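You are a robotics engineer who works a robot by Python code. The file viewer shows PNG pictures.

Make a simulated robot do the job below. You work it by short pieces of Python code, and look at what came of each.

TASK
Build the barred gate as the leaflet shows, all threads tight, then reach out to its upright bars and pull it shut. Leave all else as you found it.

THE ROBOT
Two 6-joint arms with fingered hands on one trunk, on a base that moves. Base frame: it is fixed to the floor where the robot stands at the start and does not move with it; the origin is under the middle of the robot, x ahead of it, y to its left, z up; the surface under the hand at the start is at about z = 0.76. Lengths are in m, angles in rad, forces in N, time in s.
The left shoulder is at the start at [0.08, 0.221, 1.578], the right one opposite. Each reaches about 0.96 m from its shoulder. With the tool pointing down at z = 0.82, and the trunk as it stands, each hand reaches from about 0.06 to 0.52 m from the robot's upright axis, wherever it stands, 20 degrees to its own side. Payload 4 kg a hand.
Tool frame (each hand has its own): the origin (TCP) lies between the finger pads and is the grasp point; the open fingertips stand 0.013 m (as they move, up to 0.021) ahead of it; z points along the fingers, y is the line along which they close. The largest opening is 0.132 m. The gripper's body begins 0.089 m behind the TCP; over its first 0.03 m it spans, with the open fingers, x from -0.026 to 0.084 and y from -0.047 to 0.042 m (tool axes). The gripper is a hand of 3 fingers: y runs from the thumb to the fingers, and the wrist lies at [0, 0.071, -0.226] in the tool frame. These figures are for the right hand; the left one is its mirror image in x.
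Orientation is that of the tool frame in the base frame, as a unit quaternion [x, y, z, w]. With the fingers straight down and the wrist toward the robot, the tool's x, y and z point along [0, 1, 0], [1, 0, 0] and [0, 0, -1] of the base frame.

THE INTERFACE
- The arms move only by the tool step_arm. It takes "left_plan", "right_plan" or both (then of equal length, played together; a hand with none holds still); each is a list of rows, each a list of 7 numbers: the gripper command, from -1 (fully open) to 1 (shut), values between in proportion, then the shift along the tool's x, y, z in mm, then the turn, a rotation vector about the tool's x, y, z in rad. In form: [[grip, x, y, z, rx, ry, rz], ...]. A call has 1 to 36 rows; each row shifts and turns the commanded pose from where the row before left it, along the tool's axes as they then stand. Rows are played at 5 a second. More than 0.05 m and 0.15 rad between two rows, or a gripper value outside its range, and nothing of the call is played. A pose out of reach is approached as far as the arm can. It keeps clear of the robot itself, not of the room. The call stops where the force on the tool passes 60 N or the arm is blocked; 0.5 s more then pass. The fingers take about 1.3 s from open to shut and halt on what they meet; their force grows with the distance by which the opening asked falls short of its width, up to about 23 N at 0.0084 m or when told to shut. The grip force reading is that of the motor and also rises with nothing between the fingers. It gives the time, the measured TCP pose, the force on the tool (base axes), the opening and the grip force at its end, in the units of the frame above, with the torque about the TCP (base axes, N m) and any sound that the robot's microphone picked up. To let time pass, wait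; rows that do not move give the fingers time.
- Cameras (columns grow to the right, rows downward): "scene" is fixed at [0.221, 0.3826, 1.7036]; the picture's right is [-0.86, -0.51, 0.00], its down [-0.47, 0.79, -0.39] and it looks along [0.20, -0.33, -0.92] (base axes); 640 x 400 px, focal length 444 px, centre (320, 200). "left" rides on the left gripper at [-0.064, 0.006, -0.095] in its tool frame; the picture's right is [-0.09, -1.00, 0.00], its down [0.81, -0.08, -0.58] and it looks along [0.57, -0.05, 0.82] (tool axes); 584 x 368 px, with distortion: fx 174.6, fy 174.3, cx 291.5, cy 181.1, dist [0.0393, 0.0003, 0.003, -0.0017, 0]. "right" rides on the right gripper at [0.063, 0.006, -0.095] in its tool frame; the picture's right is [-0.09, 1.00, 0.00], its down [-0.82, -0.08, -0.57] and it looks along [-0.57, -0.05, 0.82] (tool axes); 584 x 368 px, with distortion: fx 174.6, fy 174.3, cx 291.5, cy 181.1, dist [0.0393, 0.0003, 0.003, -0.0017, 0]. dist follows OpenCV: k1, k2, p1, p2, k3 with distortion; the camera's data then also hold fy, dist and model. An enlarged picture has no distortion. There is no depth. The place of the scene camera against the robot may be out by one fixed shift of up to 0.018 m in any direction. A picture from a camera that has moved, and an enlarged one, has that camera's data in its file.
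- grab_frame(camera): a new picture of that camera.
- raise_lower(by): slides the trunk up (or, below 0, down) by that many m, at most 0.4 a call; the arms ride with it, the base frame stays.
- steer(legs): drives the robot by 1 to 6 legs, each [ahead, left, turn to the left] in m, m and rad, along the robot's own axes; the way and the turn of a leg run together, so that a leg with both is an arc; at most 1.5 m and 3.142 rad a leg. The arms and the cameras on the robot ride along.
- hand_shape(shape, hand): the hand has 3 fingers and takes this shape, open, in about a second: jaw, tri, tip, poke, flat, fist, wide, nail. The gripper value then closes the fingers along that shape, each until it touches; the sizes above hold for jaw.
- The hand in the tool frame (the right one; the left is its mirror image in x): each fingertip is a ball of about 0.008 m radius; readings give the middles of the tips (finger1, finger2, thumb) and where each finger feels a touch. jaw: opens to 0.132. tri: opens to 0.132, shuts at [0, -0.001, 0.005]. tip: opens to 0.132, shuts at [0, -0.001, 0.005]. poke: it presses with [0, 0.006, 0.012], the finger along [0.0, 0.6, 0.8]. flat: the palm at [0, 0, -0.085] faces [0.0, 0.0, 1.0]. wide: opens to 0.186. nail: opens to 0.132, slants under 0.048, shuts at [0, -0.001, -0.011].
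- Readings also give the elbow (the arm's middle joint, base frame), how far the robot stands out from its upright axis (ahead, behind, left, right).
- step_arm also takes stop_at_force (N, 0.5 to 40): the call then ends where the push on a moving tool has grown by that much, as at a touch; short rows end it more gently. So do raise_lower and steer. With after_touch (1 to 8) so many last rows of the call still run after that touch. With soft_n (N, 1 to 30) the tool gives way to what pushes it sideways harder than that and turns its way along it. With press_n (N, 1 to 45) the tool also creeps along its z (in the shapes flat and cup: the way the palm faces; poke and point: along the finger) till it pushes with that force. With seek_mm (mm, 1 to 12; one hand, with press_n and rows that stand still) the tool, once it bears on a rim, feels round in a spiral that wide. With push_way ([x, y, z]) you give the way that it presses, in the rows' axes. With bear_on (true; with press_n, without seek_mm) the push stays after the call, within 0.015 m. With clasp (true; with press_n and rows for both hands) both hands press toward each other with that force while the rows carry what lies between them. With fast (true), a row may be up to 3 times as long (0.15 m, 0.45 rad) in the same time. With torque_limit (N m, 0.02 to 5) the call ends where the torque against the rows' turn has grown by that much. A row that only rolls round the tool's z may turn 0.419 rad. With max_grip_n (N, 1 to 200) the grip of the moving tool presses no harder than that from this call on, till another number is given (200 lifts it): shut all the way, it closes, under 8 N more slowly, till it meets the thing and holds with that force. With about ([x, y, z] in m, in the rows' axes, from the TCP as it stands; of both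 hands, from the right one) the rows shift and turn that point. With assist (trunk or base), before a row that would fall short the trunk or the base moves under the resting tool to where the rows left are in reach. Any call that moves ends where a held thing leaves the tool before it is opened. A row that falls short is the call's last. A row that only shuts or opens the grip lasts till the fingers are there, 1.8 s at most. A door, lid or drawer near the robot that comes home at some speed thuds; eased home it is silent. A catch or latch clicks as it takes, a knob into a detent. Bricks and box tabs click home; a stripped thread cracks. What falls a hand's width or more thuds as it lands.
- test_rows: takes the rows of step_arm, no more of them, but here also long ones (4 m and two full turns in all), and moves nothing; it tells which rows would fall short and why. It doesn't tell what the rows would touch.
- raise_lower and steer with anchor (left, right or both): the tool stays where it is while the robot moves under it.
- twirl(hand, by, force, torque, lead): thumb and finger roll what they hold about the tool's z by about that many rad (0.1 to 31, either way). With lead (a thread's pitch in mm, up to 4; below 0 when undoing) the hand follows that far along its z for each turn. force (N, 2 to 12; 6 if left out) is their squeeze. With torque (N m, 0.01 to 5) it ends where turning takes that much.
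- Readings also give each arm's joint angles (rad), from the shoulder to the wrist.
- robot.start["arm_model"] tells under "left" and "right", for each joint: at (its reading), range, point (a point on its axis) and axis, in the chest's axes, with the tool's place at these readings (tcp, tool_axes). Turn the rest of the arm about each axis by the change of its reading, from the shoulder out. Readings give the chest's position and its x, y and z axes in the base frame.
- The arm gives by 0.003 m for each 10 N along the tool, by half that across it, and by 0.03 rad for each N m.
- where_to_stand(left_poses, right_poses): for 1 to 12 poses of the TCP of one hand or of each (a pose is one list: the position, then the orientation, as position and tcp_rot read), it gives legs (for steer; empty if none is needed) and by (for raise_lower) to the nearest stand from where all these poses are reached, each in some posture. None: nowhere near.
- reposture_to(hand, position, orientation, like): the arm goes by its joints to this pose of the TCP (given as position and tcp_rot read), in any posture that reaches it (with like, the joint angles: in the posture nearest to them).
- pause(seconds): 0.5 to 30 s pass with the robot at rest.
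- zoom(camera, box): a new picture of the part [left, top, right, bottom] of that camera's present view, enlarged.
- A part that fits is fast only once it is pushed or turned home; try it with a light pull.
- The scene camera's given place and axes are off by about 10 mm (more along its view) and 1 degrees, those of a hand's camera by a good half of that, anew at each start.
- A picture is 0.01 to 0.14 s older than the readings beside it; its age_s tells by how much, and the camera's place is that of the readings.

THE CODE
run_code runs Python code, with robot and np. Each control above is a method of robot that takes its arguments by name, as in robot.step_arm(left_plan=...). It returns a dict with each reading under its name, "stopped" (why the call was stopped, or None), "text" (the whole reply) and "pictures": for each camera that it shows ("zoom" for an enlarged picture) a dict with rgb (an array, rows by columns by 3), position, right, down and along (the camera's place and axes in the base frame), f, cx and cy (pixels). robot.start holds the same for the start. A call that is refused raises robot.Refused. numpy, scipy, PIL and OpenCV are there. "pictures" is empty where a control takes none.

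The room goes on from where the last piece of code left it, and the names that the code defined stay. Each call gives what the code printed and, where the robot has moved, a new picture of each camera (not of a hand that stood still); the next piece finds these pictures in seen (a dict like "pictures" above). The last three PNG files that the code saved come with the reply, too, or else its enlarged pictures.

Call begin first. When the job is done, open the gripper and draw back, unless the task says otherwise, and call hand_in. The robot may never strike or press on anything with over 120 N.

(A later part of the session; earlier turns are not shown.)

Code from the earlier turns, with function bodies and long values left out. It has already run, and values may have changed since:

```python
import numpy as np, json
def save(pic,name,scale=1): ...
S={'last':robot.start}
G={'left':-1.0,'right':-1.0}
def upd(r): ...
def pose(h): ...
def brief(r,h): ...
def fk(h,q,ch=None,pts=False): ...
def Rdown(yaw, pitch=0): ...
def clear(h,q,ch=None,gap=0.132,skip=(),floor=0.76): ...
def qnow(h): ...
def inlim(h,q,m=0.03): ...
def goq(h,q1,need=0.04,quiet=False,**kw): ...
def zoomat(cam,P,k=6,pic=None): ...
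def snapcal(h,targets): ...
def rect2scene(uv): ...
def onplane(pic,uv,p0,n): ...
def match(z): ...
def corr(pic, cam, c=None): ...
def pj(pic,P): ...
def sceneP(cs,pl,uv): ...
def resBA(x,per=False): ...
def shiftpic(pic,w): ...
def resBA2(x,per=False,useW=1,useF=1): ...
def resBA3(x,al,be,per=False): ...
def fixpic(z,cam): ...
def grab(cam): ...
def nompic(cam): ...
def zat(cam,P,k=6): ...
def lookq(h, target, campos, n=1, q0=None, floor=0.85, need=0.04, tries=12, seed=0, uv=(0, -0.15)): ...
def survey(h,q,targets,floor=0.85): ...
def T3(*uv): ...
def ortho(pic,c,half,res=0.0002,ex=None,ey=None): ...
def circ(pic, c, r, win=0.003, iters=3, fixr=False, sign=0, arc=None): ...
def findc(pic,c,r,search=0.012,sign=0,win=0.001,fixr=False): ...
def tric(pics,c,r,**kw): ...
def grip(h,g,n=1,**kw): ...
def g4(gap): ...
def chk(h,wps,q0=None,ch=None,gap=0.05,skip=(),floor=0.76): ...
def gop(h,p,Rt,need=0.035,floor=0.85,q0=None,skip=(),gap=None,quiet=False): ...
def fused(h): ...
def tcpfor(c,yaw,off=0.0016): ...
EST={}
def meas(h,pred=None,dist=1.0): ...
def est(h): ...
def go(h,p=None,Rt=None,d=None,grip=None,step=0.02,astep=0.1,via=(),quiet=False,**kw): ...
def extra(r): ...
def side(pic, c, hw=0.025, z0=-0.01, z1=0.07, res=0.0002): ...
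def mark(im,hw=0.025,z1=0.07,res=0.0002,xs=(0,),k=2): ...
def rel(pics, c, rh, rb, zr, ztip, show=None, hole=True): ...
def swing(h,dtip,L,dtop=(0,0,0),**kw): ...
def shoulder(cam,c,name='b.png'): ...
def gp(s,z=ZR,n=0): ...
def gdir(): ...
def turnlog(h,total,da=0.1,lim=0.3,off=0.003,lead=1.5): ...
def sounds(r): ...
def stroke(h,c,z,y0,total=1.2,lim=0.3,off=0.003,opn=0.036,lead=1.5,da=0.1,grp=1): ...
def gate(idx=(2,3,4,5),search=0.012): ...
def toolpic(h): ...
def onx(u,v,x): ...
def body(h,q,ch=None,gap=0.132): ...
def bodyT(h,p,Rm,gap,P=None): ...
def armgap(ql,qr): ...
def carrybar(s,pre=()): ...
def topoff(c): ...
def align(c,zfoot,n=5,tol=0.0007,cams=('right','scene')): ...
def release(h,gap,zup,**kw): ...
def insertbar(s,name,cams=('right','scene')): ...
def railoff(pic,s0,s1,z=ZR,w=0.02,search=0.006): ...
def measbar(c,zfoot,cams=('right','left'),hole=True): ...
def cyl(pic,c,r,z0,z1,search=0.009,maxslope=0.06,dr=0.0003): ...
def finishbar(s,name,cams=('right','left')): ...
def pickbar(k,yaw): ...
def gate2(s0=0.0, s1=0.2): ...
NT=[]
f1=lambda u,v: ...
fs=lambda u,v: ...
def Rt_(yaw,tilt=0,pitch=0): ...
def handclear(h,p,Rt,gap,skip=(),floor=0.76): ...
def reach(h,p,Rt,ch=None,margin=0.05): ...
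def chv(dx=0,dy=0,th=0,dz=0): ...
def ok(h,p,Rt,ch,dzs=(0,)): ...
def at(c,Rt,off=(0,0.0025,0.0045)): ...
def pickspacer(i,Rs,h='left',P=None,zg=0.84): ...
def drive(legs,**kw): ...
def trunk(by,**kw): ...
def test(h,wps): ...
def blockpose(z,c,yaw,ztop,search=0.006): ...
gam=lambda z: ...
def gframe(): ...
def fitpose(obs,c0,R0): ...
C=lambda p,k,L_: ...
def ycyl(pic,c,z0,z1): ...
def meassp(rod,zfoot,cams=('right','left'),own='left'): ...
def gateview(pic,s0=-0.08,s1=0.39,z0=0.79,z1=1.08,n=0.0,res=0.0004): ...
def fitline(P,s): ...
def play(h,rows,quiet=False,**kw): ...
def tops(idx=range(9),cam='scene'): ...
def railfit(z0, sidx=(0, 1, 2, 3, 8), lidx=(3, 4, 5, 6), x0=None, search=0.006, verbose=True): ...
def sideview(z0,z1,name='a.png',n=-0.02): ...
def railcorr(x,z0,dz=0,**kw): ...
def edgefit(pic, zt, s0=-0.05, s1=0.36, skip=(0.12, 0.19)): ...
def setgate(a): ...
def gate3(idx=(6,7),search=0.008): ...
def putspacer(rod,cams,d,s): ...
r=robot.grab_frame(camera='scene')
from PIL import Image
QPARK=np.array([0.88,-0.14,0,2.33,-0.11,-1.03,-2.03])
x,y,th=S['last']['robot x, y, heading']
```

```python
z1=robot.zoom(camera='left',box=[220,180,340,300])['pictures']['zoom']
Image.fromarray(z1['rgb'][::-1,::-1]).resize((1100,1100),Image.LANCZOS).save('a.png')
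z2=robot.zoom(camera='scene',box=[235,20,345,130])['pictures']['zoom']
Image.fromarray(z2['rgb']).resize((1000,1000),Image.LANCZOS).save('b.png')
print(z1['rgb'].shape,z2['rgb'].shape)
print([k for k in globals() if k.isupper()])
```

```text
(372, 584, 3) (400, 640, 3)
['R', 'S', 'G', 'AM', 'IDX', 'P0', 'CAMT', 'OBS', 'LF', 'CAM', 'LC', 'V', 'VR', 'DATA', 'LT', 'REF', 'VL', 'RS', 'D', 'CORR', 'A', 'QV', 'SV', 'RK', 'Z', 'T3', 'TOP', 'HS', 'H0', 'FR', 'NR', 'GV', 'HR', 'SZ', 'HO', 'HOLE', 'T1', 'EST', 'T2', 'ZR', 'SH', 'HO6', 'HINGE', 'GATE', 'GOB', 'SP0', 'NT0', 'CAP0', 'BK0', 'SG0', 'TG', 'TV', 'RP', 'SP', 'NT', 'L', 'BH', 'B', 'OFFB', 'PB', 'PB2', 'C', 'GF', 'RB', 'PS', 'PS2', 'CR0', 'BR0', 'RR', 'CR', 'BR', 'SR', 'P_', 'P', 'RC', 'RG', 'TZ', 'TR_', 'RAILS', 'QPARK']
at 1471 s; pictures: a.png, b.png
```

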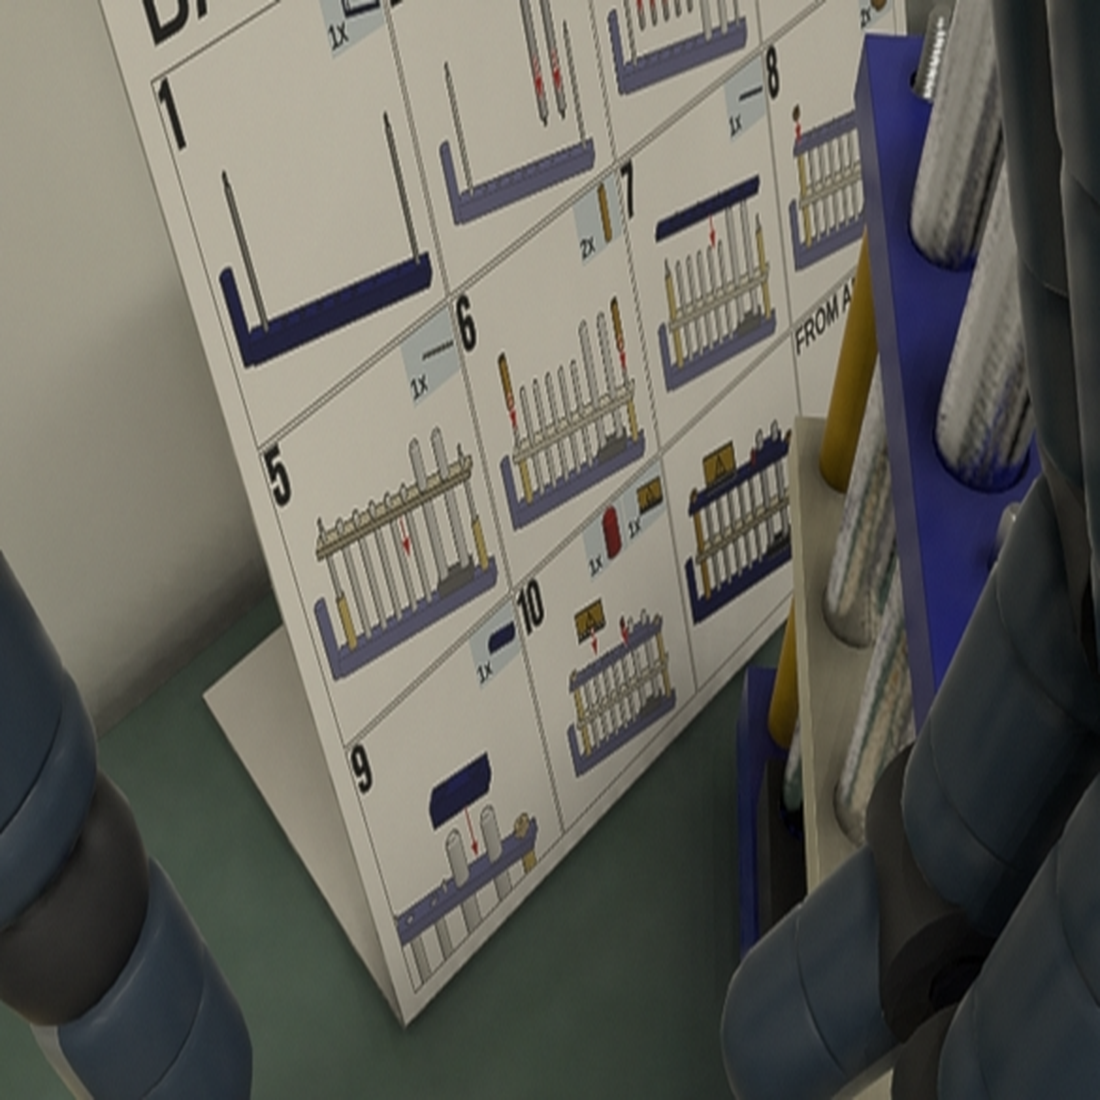

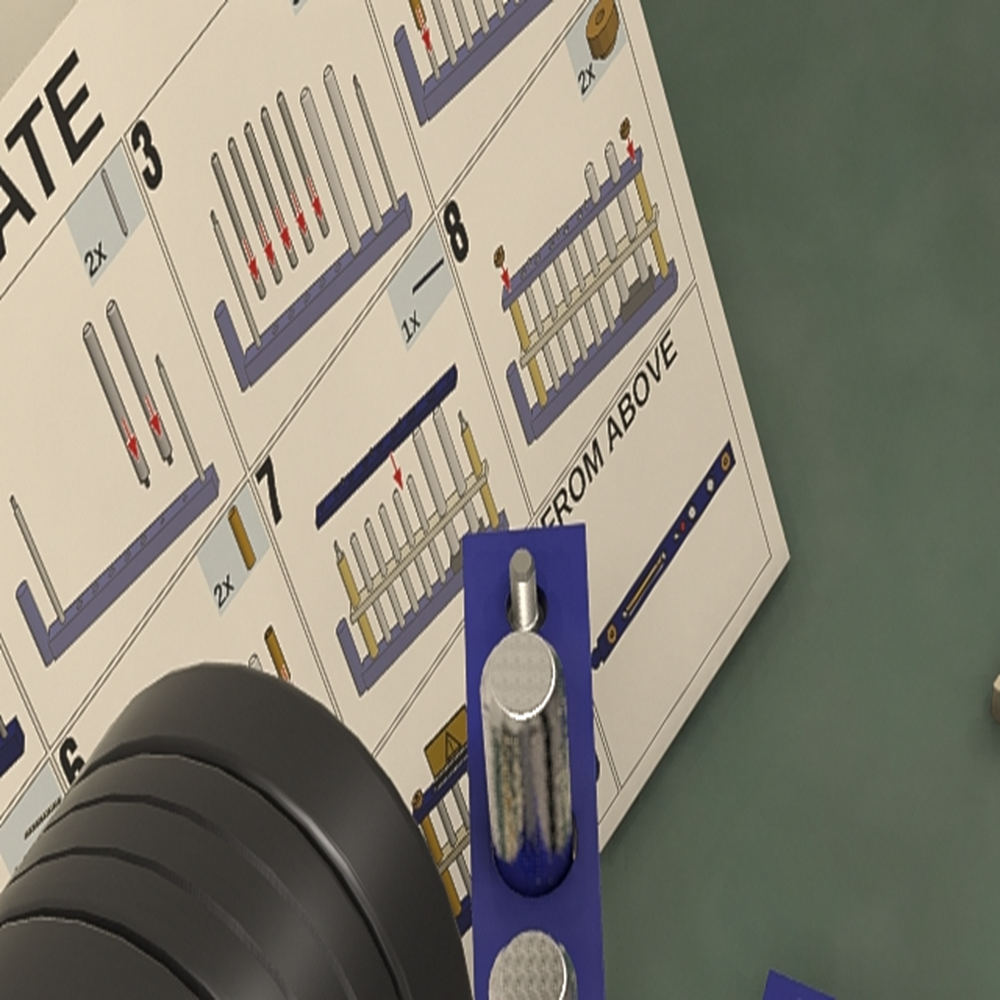

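```python
trunk(-0.08)
upd(robot.hand_shape(shape='tip',hand='left'));G['left']=-1
grip('left',g4(0.042))
c=np.array([NT[0][0],NT[0][1],0.783])
print(NT)
chk('left',[(tcpfor((c[0],c[1],z),-140,0.003),Rdown(-140)) for z in (0.95,0.85,0.80,0.783)],gap=0.042)
print(S['last']['left_fingertips'],pose('left')[0])
```

```text
trunk [-0.748, 0.092] [0.0026, 0.0386, 1.4982]  []
[array([0.6221, 0.3126, 0.782 ]), array([0.5892, 0.5145, 0.7819])]
[0.624 0.315 0.95 ] [ 0.02  0.31  1.44 -0.44 -1.2  -2.42] err 0.0 elbow [0.23 0.26 1.15] (0.0564, 'nearrod')
[0.624 0.315 0.85 ] [ 0.02  0.33  1.11 -0.52 -0.93 -2.26] err 0.0 elbow [0.24 0.26 1.16] (0.0396, 'nearrod')
[0.624 0.315 0.8  ] [ 0.02  0.39  0.86 -0.61 -0.78 -2.13] err 0.0 elbow [0.26 0.26 1.17] (0.0267, 'table')
[0.624 0.315 0.783] [ 0.02  0.43  0.75 -0.66 -0.71 -2.06] err 0.0 elbow [0.27 0.26 1.17] (0.0097, 'table')
[[-0.0122, 0.0294, 0.005], [0.0119, 0.0293, 0.0057], [-0.001, -0.03, 0.0041]] [0.446  0.296  1.0215]
at 1476 s; pictures: scene, right, left
```

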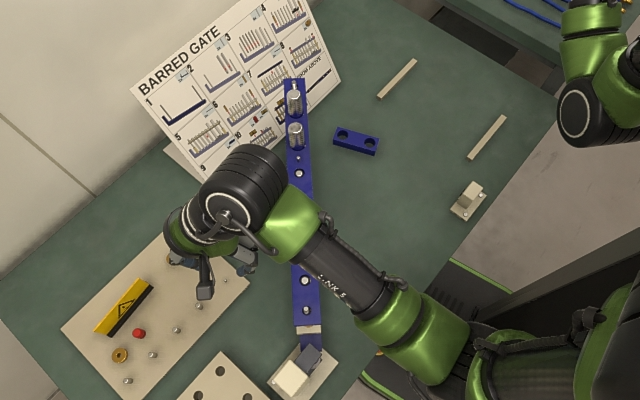

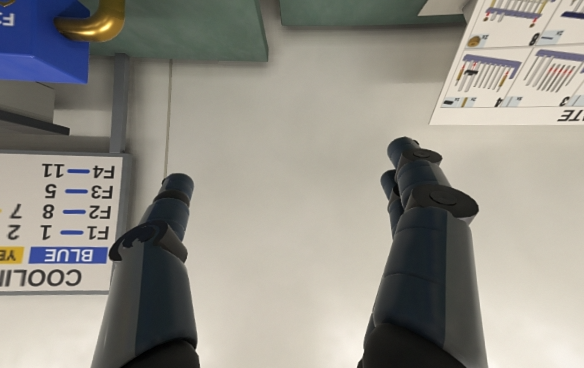

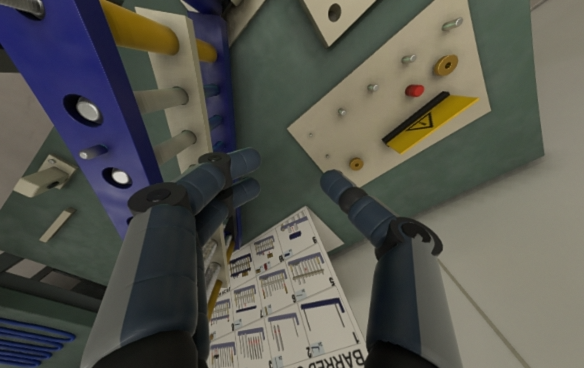

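```python
chk('left',[(tcpfor((c[0],c[1],z),-140,0.003),Rdown(-140)) for z in (0.80,0.783)],gap=0.042,floor=0.6)
go('left',tcpfor((c[0],c[1],0.83),-140,0.003),Rdown(-140),via=[(tcpfor((c[0]-0.02,c[1],0.95),-140,0.003),Rdown(-140))],step=0.03)
z=zat('left',NT[0],6)
f=findc(z,NT[0],0.004,search=0.004);print(f)
f2=findc(z,NT[0],0.0133,search=0.004);print(f2)
save(z['rgb'],'a.png') if False else Image.fromarray(z['rgb']).resize((1168,736)).save('a.png')
Image.fromarray(ortho(z,NT[0],0.03,0.0001)).save('b.png')
```

```text
[0.624 0.315 0.8  ] [ 0.02  0.39  0.86 -0.61 -0.78 -2.13] err 0.0 elbow [0.26 0.26 1.17] (0.0329, 'sign2')
[0.624 0.315 0.783] [ 0.02  0.43  0.75 -0.66 -0.71 -2.06] err 0.0 elbow [0.27 0.26 1.17] (0.0308, 'sign2')
left t 1478.9 p [0.6256 0.3157 0.8297] err mm [ 1.2  1.1 -0.3] rot mrad [ 5. -1. -3.] F [-0.1, 0.4, -0.3] M [0.0, 0.02, 0.02] gap 0.0418 gf 0.0 
(array([0.6218, 0.3121, 0.782 ]), np.float64(0.0044220093782517565), 3.653977417233838e-05, 1.0)
(array([0.6222, 0.3122, 0.782 ]), np.float64(0.013646176993596363), 0.00016276361800456835, 0.7666666666666667)
at 1479 s; pictures: scene, left, a.png, b.png
```

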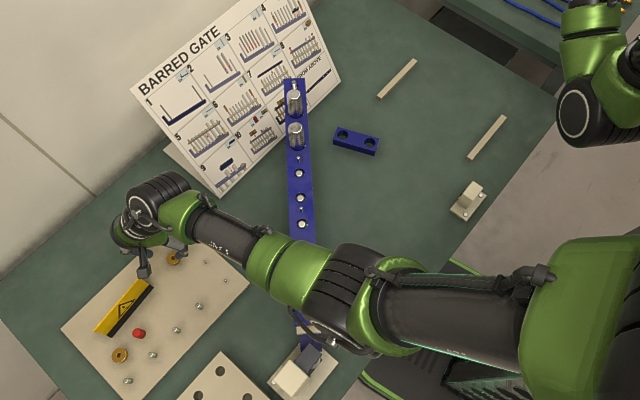

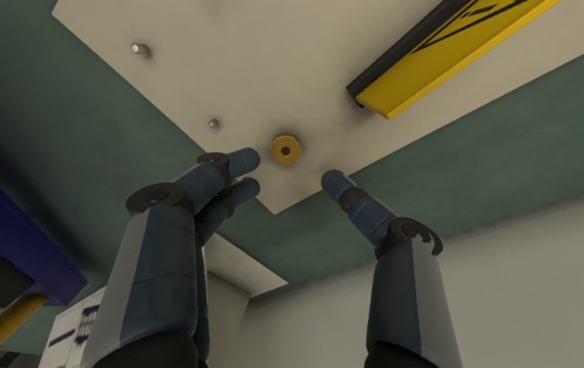

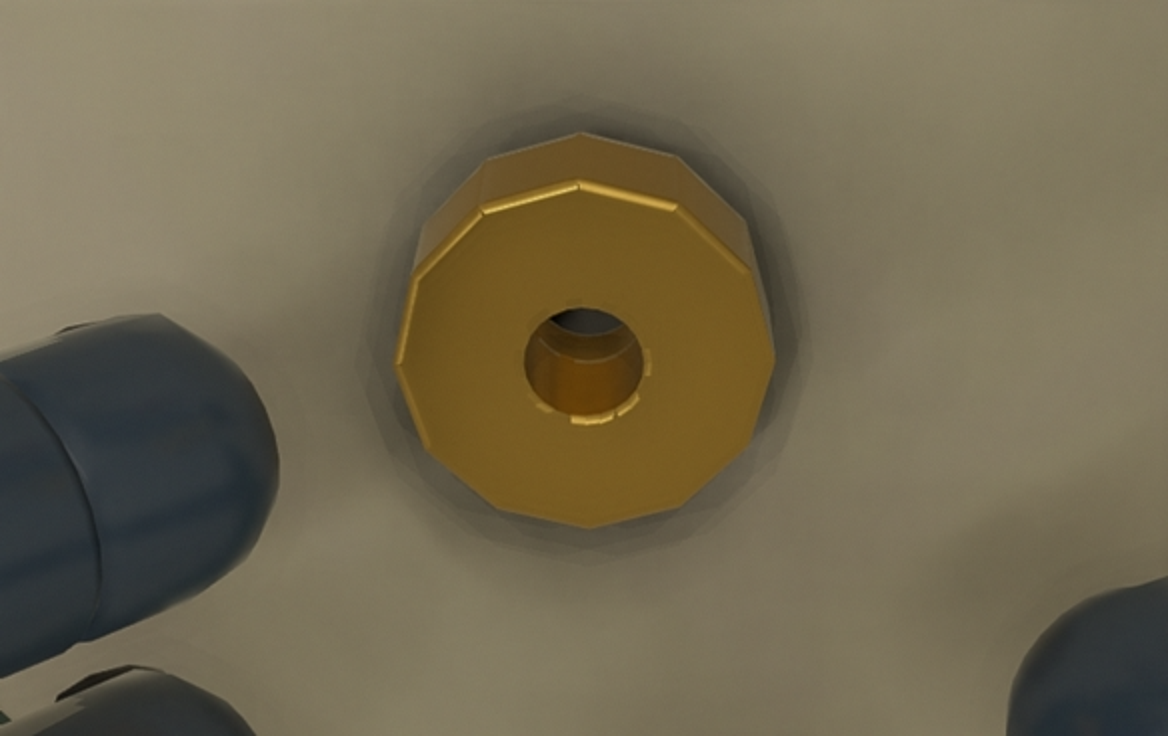

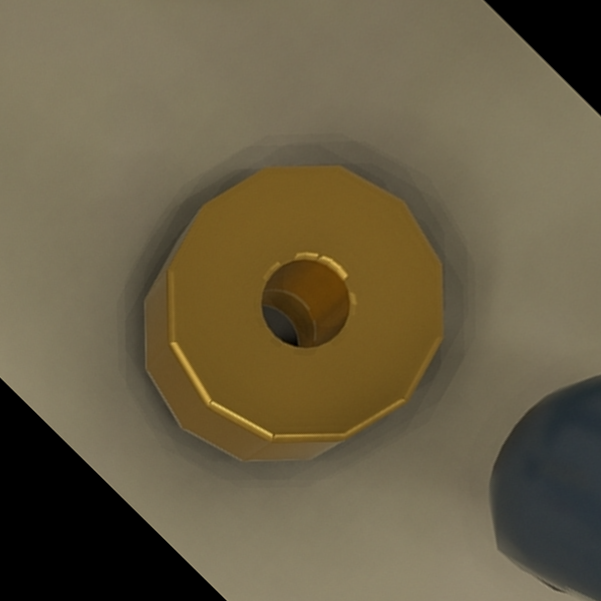

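```python
c=np.array([0.622,0.3122,0.7832]);yaw=-150
chk('left',[(tcpfor((c[0],c[1],z),yaw,0.002),Rdown(yaw)) for z in (0.83,0.783)],gap=0.042,floor=0.6)
go('left',tcpfor((c[0],c[1],0.805),yaw,0.002),Rdown(yaw))
go('left',tcpfor((c[0],c[1],0.79),yaw,0.002),Rdown(yaw),stop_at_force=4)
go('left',tcpfor(c,yaw,0.002),Rdown(yaw),stop_at_force=3)
print(S['last']['left_fingertips'])
z=zat('left',NT[0],4)
Image.fromarray(z['rgb']).resize((1168,736)).save('a.png')
f=findc(z,NT[0],0.0044,search=0.004);print(f, est('left')[1].inv().apply(f[0]-est('left')[0]))
```

```text
[0.624 0.313 0.83 ] [ 0.03  0.32  1.07 -0.43 -0.8  -2.45] err 0.0 elbow [0.23 0.27 1.15] (0.0321, 'nearrod')
[0.624 0.313 0.783] [ 0.03  0.39  0.82 -0.52 -0.64 -2.32] err 0.0 elbow [0.26 0.27 1.16] (0.0323, 'nearrod')
left t 1479.9 p [0.624  0.3136 0.8049] err mm [ 0.3  0.4 -0.1] rot mrad [-0.  2.  1.] F [-0.1, 0.0, -0.4] M [0.01, -0.01, -0.02] gap 0.0418 gf 0.0 
left t 1481.0 p [0.6231 0.313  0.7897] err mm [-0.6 -0.2 -0.3] rot mrad [-1.  0.  0.] F [0.6, 0.2, -0.5] M [-0.01, 0.0, -0.01] gap 0.0418 gf 0.0 
left t 1481.8 p [0.6236 0.3129 0.7832] err mm [-0.1 -0.3 -0. ] rot mrad [-0.  1.  0.] F [0.3, 0.5, -0.4] M [0.0, -0.01, 0.0] gap 0.0418 gf 0.0 
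[[-0.0122, 0.0294, 0.005], [0.0119, 0.0293, 0.0057], [-0.001, -0.03, 0.0041]]
(array([0.6208, 0.312 , 0.782 ]), np.float64(0.0043460681539793985), 4.2410436170118044e-05, 1.0) [-0.0006  0.0029  0.0012]
at 1482 s; pictures: scene, left, a.png
```

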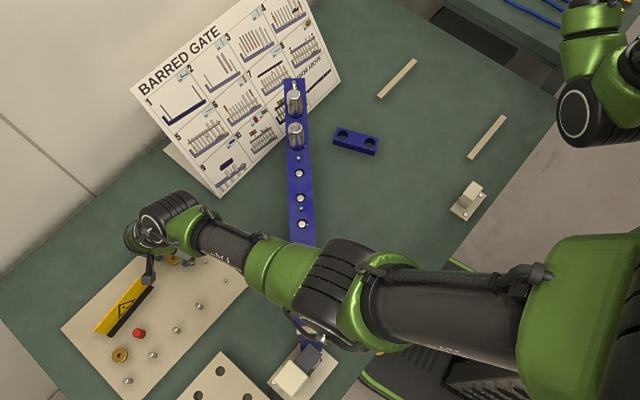

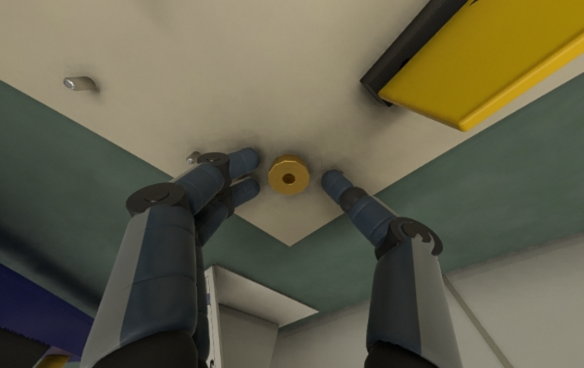

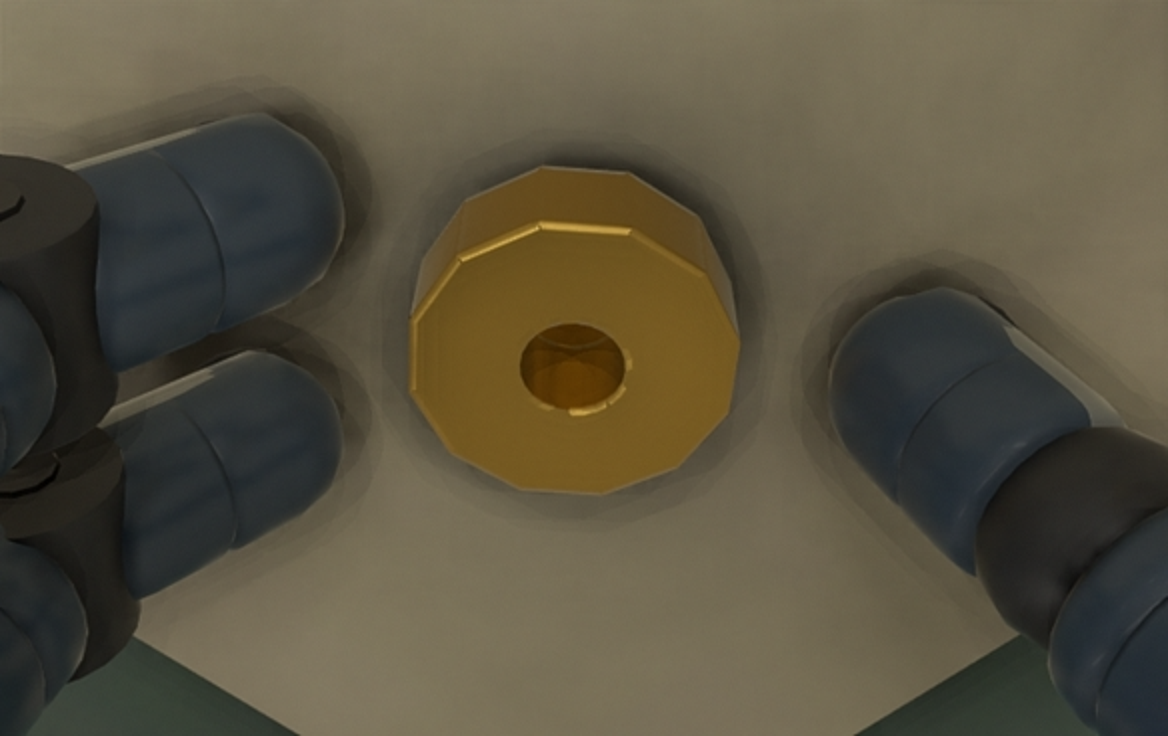

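```python
r=grip('left',1,2,max_grip_n=12);brief(r,'left');print(r['left_fingertips'],r.get('left_touch'))
p,Rt=est('left')
go('left',d=[0,0,0.012],step=0.004,stop_at_force=8)
go('left',d=[0,0,0.04],step=0.01)
p,Rt=est('left');cN=p+Rt.apply([0,0.002,0.001])
z=zat('left',cN,4)
Image.fromarray(z['rgb']).resize((1168,736)).save('a.png')
f=findc(z,cN,0.0044,search=0.004);print(f, Rt.inv().apply(f[0]-p))
f=findc(z,cN,0.0136,search=0.004);print(f, Rt.inv().apply(f[0]-p));print(S['last']['left_fingertips'])
```

```text
left t 1483.2 p [0.6231 0.3126 0.7821] q [ 0.866 -0.499 -0.001  0.   ] F [-0.5, -0.3, -0.6] M [-0.02, 0.01, -0.01] gap 0.0192 gf 8.3  
[[-0.0111, 0.0186, 0.0056], [0.0119, 0.0166, 0.0052], [-0.0003, -0.0166, 0.0041]] [[-0.0099, 0.0135, 0.0059], [0.0075, 0.012, 0.0044], [-0.0019, -0.0107, 0.004]]
left t 1484.5 p [0.6237 0.3125 0.795 ] err mm [ 0.1 -0.4 -0.2] rot mrad [0. 0. 0.] F [-0.4, 0.4, -0.5] M [0.01, 0.0, -0.02] gap 0.0188 gf 9.1 
left t 1486.5 p [0.6237 0.3123 0.8351] err mm [ 0.1 -0.2  0.2] rot mrad [-0. -0.  0.] F [0.3, 0.1, 0.0] M [0.0, -0.01, -0.01] gap 0.0187 gf 8.0 
(array([0.6204, 0.3102, 0.8341]), np.float64(0.0044267159105003916), 4.66594771527685e-05, 1.0) [0.0002 0.004  0.001 ]
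(array([0.6207, 0.31  , 0.8341]), np.float64(0.013750457897449794), 0.00015815752250489403, 0.7555555555555555) [0.0004 0.0038 0.001 ]
[[-0.0115, 0.0195, 0.0046], [0.0123, 0.0173, 0.0046], [-0.0003, -0.0166, 0.0041]]
at 1487 s; pictures: scene, left, a.png
```

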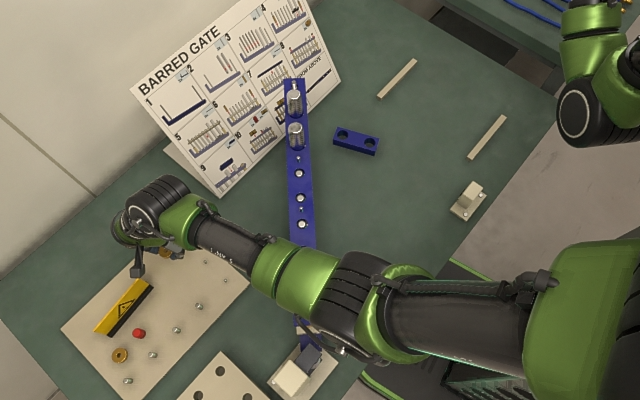

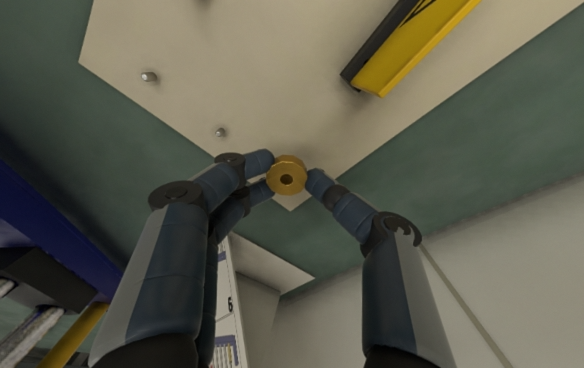

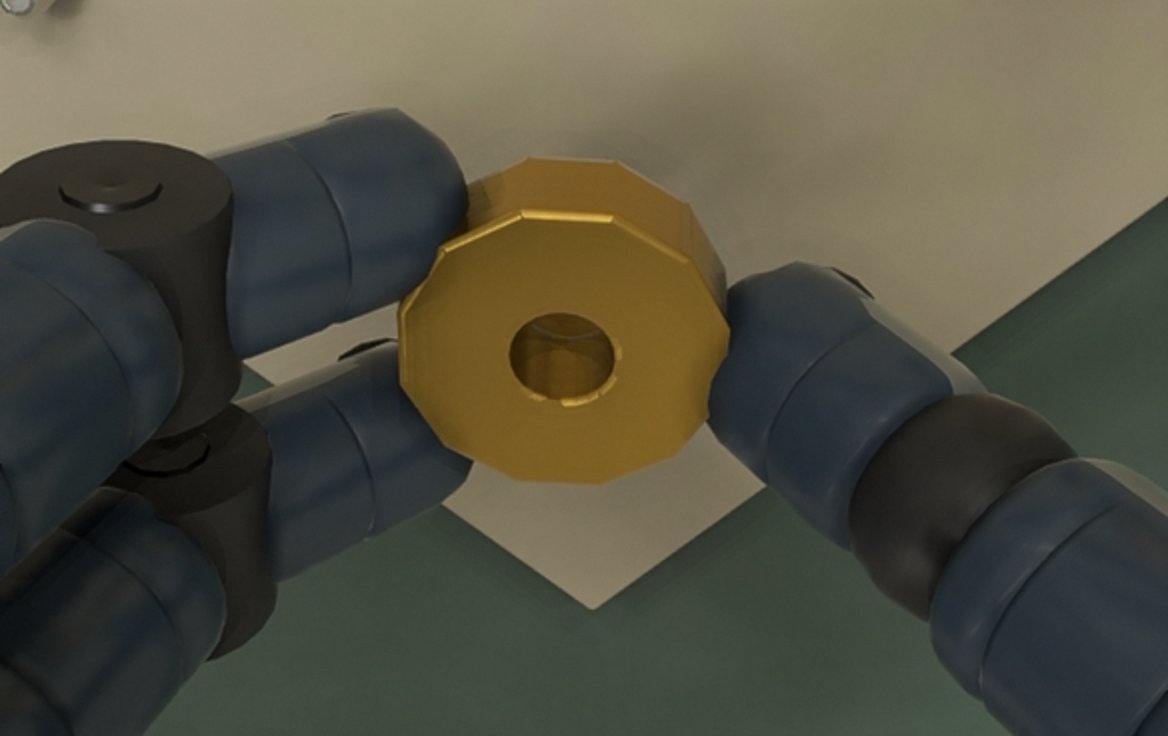

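```python
go('left',[0.50,0.33,1.00],Rdown(-140),via=[([0.60,0.315,0.93],Rdown(-145))],step=0.03)
trunk(0.08)
gate3()
rod=gp(-0.045,1.0225);print(rod)
for yw in (-80,-100,-125,-150,-170):
    chk('left',[(tcpfor((rod[0],rod[1],1.024),yw,0.003),Rdown(yw))],gap=0.04,skip=('nearrod','nearsp','top0','top1'))
ql,_=reach('left',tcpfor((rod[0],rod[1],1.03),-125,0.003),Rdown(-125))
for cp in [(0.25,0.10,1.05),(0.22,0.12,1.05),(0.28,0.06,1.06),(0.2,0.05,1.05)]:
    q=lookq('right',rod+[0,0,0.005],np.array(cp),floor=0.9,need=0.03)
    print(cp,None if q is None else (np.round(q,2),np.round(fk('right',q)[0],3),clear('right',q),round(armgap(ql,q),3)))
```

```text
left t 1489.0 p [0.5006 0.3299 0.9999] err mm [ 0.6 -0.1 -0.1] rot mrad [-3. -5. -1.] F [-0.2, 0.1, -0.1] M [0.0, 0.03, 0.01] gap 0.0195 gf 12.2 
trunk [-0.828, 0.012] [0.0008, 0.038, 1.5754]  []
gate -54.52 [0.07 0.02]
[0.3046 0.286  1.0225]
[0.304 0.289 1.024] [-0.16 -0.37  2.16 -0.71 -1.95 -1.46] err 0.0 elbow [-0.02  0.27  1.21] (0.0094, 'B6')
[0.305 0.289 1.024] [-0.18 -0.43  2.2  -0.71 -1.72 -1.7 ] err 0.0 elbow [-0.04  0.28  1.22] (0.0121, 'B6')
[0.306 0.288 1.024] [-0.15 -0.52  2.25 -0.62 -1.41 -2.04] err 0.0 elbow [-0.07  0.28  1.23] (0.0209, 'B6')
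[0.307 0.288 1.024] [-0.04 -0.58  2.28 -0.39 -1.12 -2.52] err 0.0 elbow [-0.1   0.26  1.24] (0.0316, 'B6')
[0.308 0.287 1.024] [ 0.03 -0.61  2.29 -0.14 -1.   -2.95] err 0.0099 elbow [-0.11  0.25  1.25] (0.0243, 'B6')
(0.25, 0.1, 1.05) (array([-0.63, -0.2 ,  0.  ,  1.72,  0.64, -1.14, -1.36]), array([0.295, 0.205, 1.039]), (0.0315, 'top0'), np.float64(0.0))
(0.22, 0.12, 1.05) (array([-0.75, -0.28,  0.  ,  1.77,  0.56, -0.97, -1.07]), array([0.284, 0.215, 1.037]), (0.0389, 'top0'), np.float64(-0.008))
(0.28, 0.06, 1.06) (array([-0.46, -0.09,  0.  ,  1.59,  0.78, -1.46, -1.53]), array([0.306, 0.171, 1.043]), (0.0468, 'top0'), np.float64(0.038))
(0.2, 0.05, 1.05) (array([-0.51, -0.39,  0.  ,  1.79,  0.83, -1.12, -1.36]), array([0.259, 0.148, 1.039]), (0.0933, 'top0'), np.float64(0.054))
at 1491 s; pictures: scene, right, left, 1574_zoom.png, 1575_zoom.png
```

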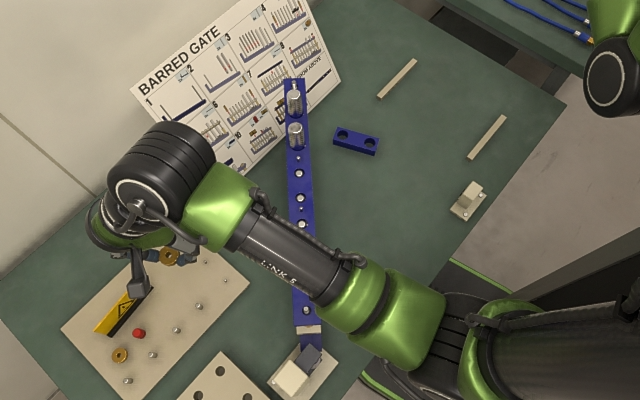

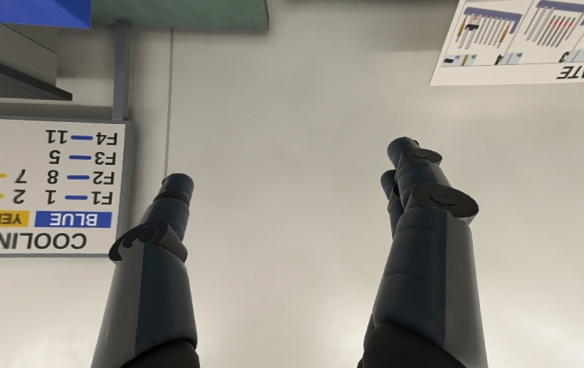

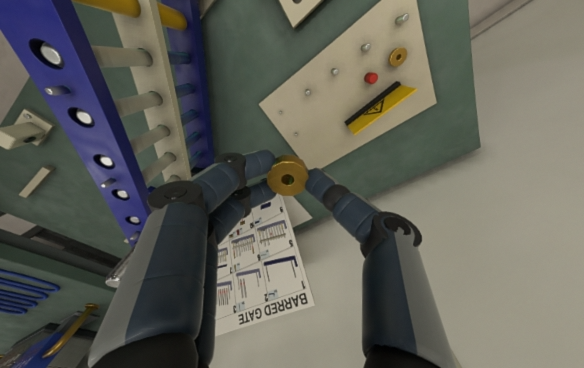

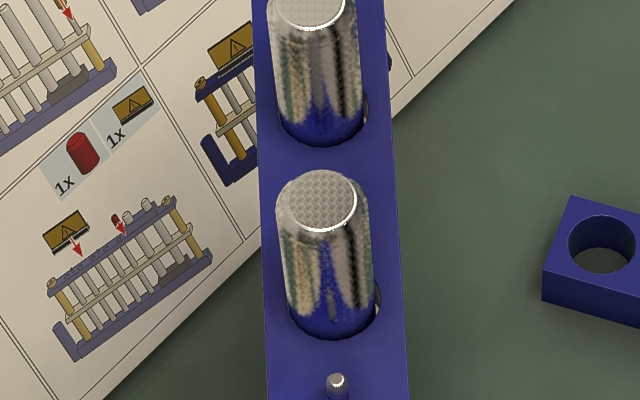

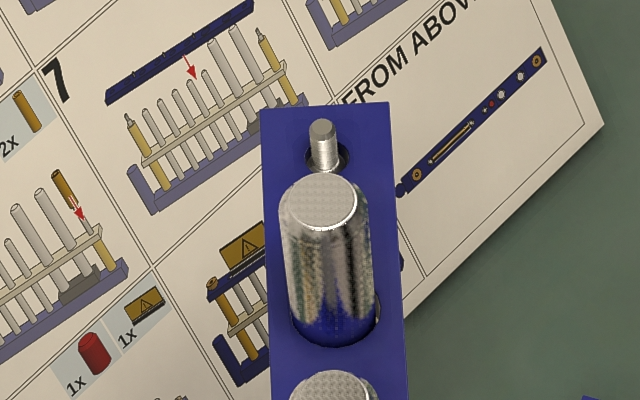

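```python
q=lookq('right',rod+[0,0,0.005],np.array((0.2,0.05,1.05)),floor=0.9,need=0.03)
goq('right',q,floor=0.9)
OFFN=np.array([0.0003,0.004,0.001])
yaw=-145
go('left',at(rod+[0,0,0.045],Rdown(yaw),OFFN),Rdown(yaw),step=0.03)
go('left',at(rod+[0,0,0.030],Rdown(yaw),OFFN),Rdown(yaw))
zl=zat('left',rod+[0,0,0.015],3);zr=zat('right',rod+[0,0,0.012],6)
Image.fromarray(zl['rgb']).resize((1168,736)).save('a.png')
Image.fromarray(zr['rgb']).resize((1168,736)).save('b.png')
im,ex=side(zr,rod,hw=0.04,z0=-0.03,z1=0.05,res=0.0001);im[:,400]=(255,0,0);im[500,:]=(255,0,0);im[200,:]=(0,255,0);Image.fromarray(im).save('c.png');print(ex)
```

```text
right t 1497.4 p [0.2609 0.148  1.0398] q [-0.009  0.723  0.69  -0.021] F [-0.8, 0.7, 0.4] M [0.01, 0.01, 0.03] gap 0.1315 gf 0.1  
left t 1499.8 p [0.306  0.2881 1.0692] err mm [-1.7 -0.5  0.7] rot mrad [-1.  3. -0.] F [-0.7, -0.6, -1.2] M [0.0, -0.04, -0.02] gap 0.0192 gf 11.7 
left t 1500.5 p [0.3074 0.2884 1.0533] err mm [-0.3 -0.2 -0.2] rot mrad [0. 2. 0.] F [0.4, -0.8, -0.2] M [0.01, -0.03, 0.02] gap 0.0192 gf 11.8 
[ 0.9102 -0.4141  0.    ]
at 1500 s; pictures: scene, right, left, a.png, b.png, c.png
```

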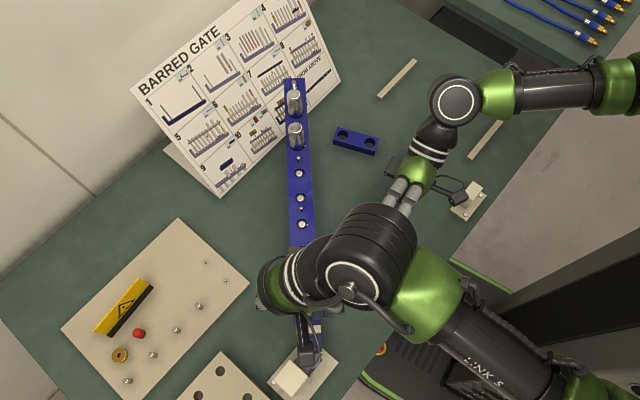

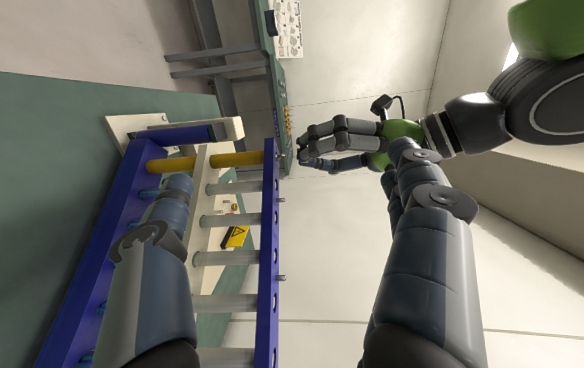

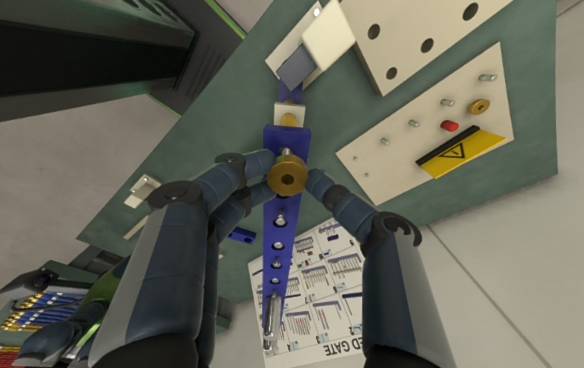

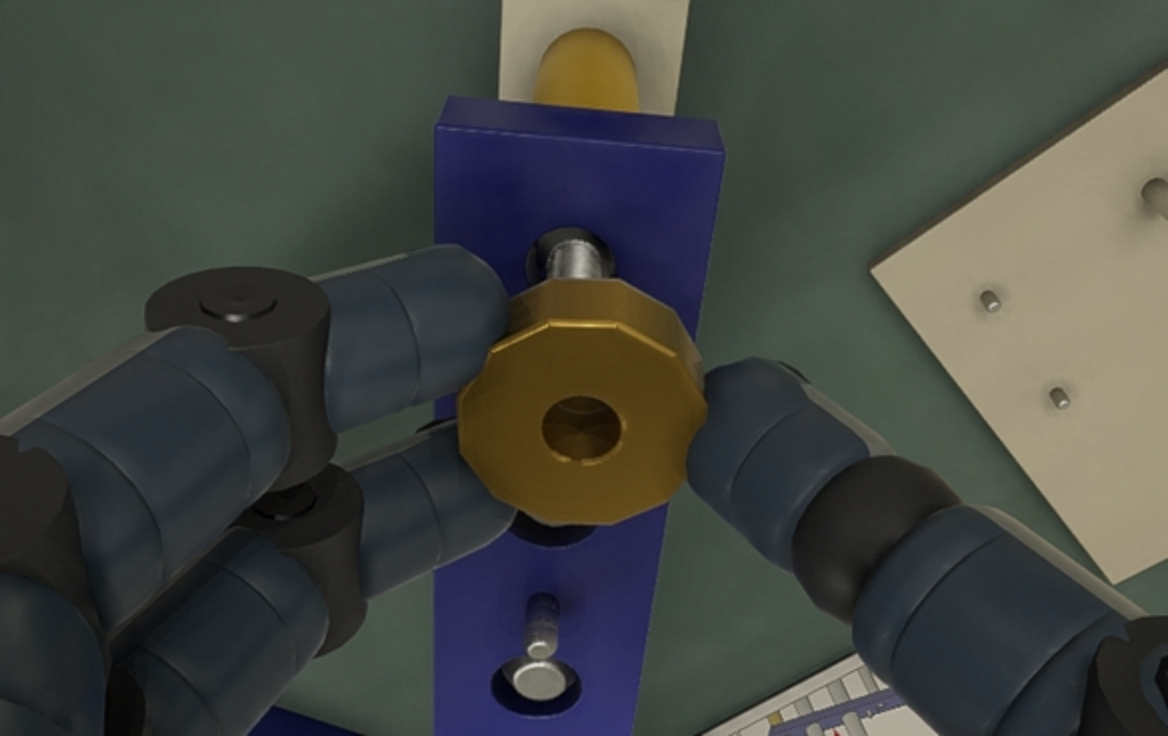

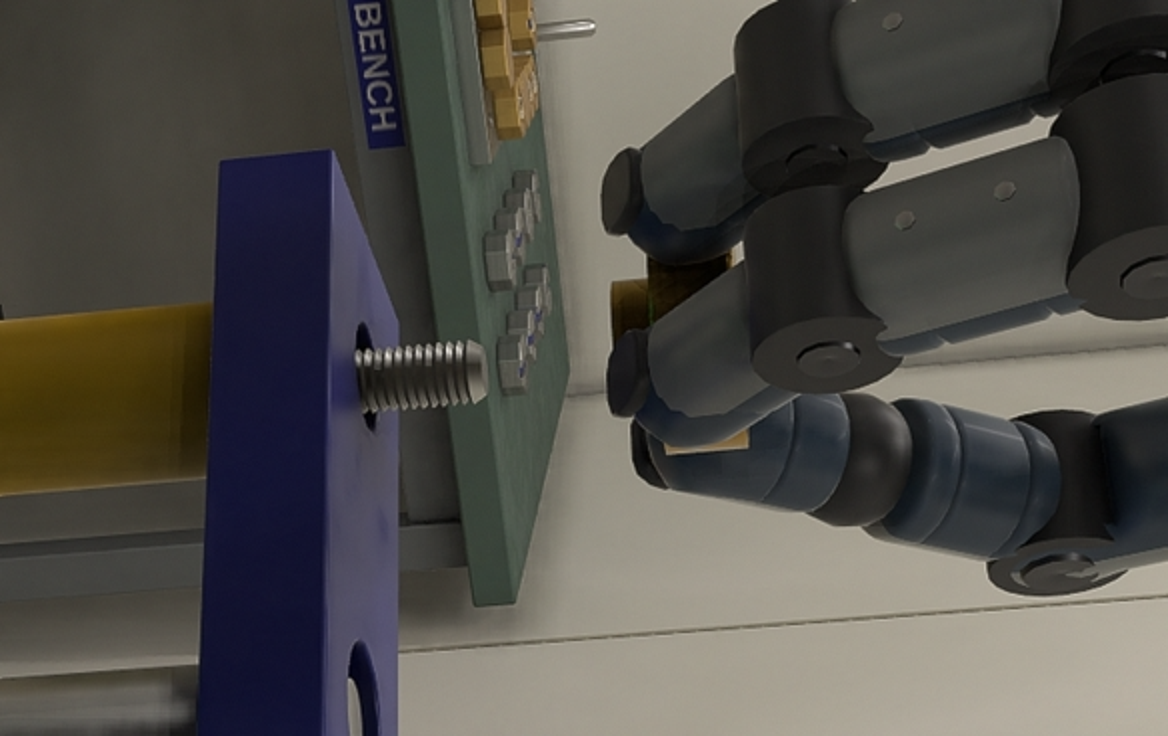

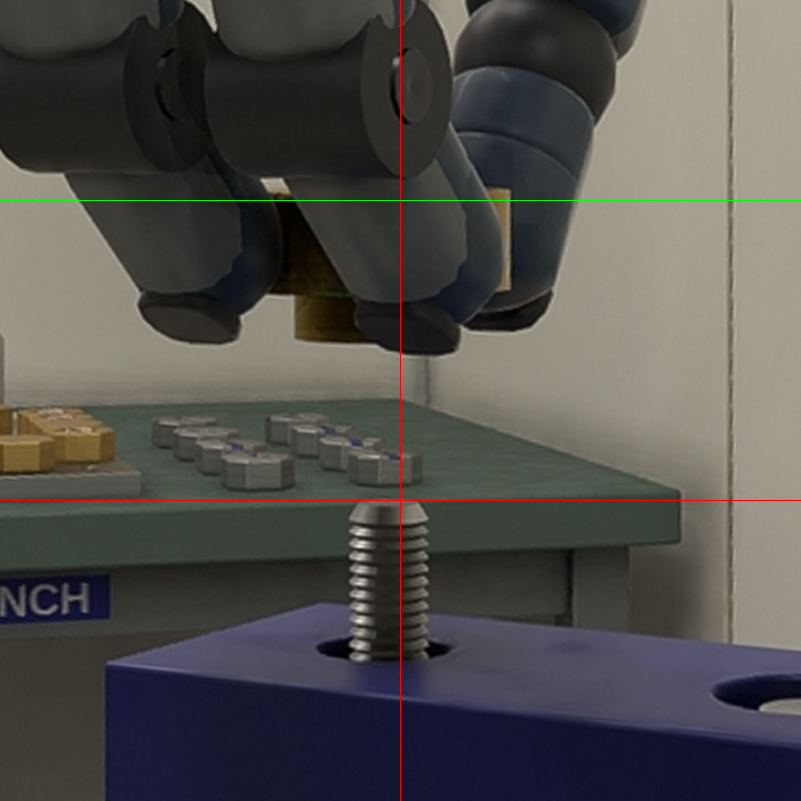

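```python
p,Rt=est('left')
cN=p+Rt.apply([0.0003,0.004,-0.0002])
f=findc(zl,cN,0.0044,search=0.004);print(f, Rt.inv().apply(f[0]-p))
im,exl=side(zl,rod,hw=0.03,z0=-0.04,z1=0.04,res=0.0001);im[:,300]=(255,0,0);Image.fromarray(im).save('c.png');print(exl)
print('nut vs nominal rod: along exl',(f[0]-rod)@exl,'along ex',(f[0]-rod)@ex)
```

```text
(array([0.3035, 0.2875, 1.0536]), np.float64(0.004294759610982366), 6.21237638338645e-05, 1.0) [-0.0015  0.0037 -0.0002]
[-0.7836 -0.6212  0.    ]
nut vs nominal rod: along exl -0.00010974879411099743 along ex -0.0016117576847321155
at 1500 s; pictures: c.png
```

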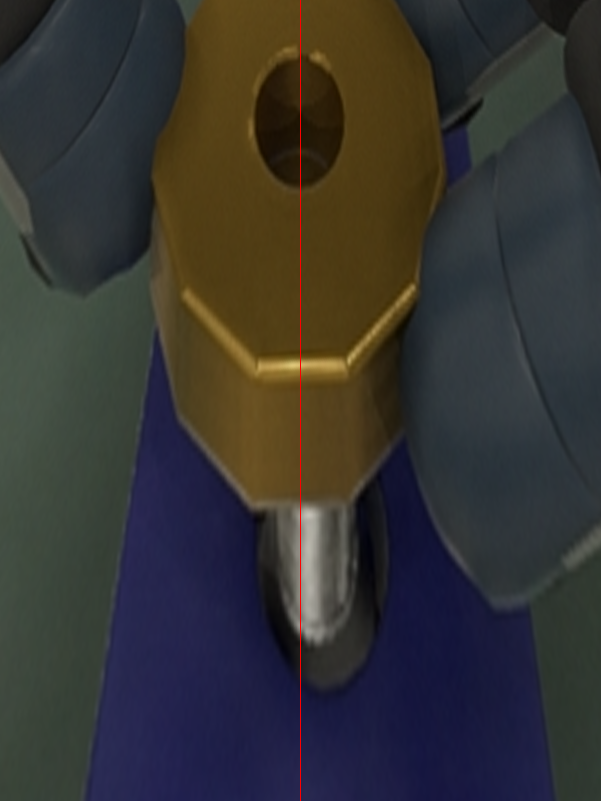

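```python
d=np.linalg.solve(np.array([exl[:2],ex[:2]]),[0.0017,0.0016]);print(d)
p,Rt=est('left')
go('left',p+[d[0],d[1],-0.013],Rdown(yaw),step=0.005)
def two(rod,k=3,z0=-0.025,z1=0.03):
    global zl,zr,ex,exl
    zl=zat('left',rod+[0,0,0.005],k);zr=zat('right',rod+[0,0,0.004],6)
    a,ex=side(zr,rod,hw=0.03,z0=z0,z1=z1,res=0.0001);b,exl=side(zl,rod,hw=0.03,z0=z0,z1=z1,res=0.0001)
    for im in (a,b):
        im[::4,300]=(255,0,0);im[int(round(z1/0.0001)),::4]=(255,0,0)
    Image.fromarray(np.hstack([a,b])).save('c.png')
two(rod)
```

```text
[ 0.0003 -0.0031]
left t 1502.3 p [0.3082 0.2854 1.0401] err mm [ 0.4  0.1 -0.2] rot mrad [ 2. -1.  1.] F [0.1, 0.0, -0.2] M [-0.01, 0.02, -0.01] gap 0.0192 gf 12.2
at 1502 s; pictures: scene, left, c.png
```

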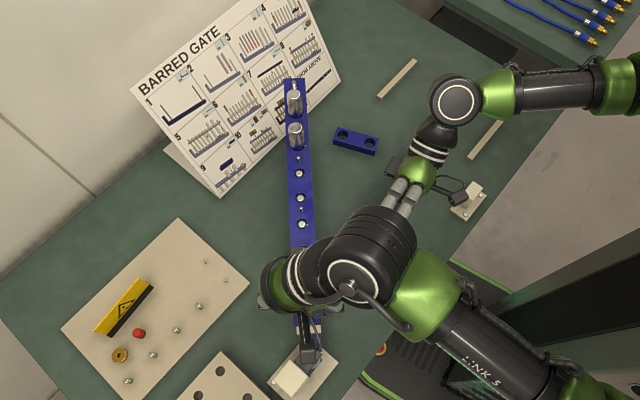

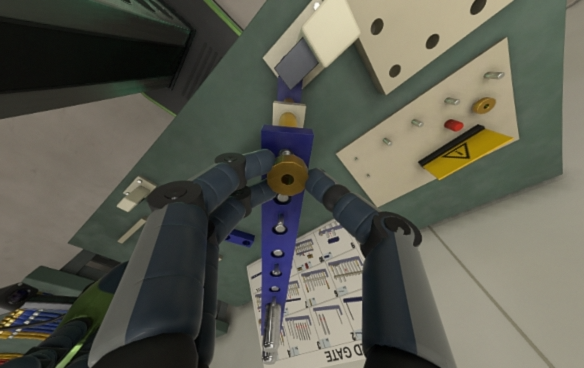

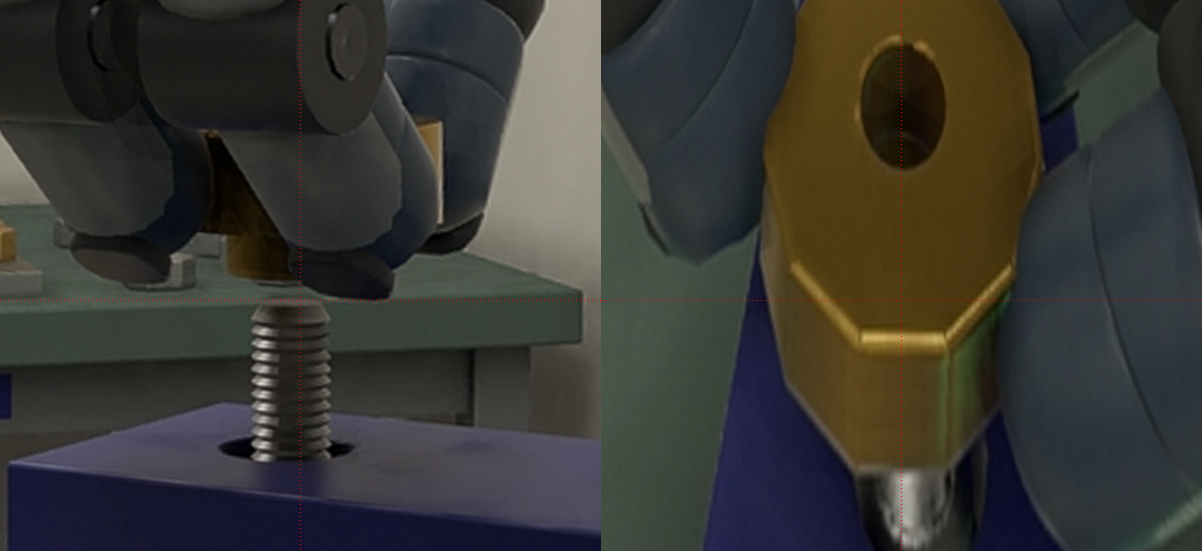

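```python
def nudge(h,d,**kw):
    p,Rt=est(h);v=Rt.inv().apply(np.array(d,float))*1000
    n=max(1,int(np.ceil(np.linalg.norm(v)/kw.pop('mm',3))))
    r=play(h,[[G[h],*(v/n),0,0,0]]*n+[[G[h],0,0,0,0,0,0]]*kw.pop('rest',1),quiet=True,**kw)
    if r.get('stopped'): EST.pop(h,None);meas(h)
    else: meas(h,(p+np.array(d),Rt),np.linalg.norm(d))
    print('p',EST[h][0],'F',r[h+'_force'],'M',r[h+'_moment'],'gap',r[h+'_finger_gap'],r.get('stopped') or '',sounds(r))
    return r
nudge('left',[-0.0015,-0.0001,-0.001])
two(rod)
```

```text
p [0.3071 0.2852 1.0394] F [0.4, -0.9, -0.3] M [-0.01, 0.02, -0.02] gap 0.0192  []
at 1503 s; pictures: scene, c.png
```

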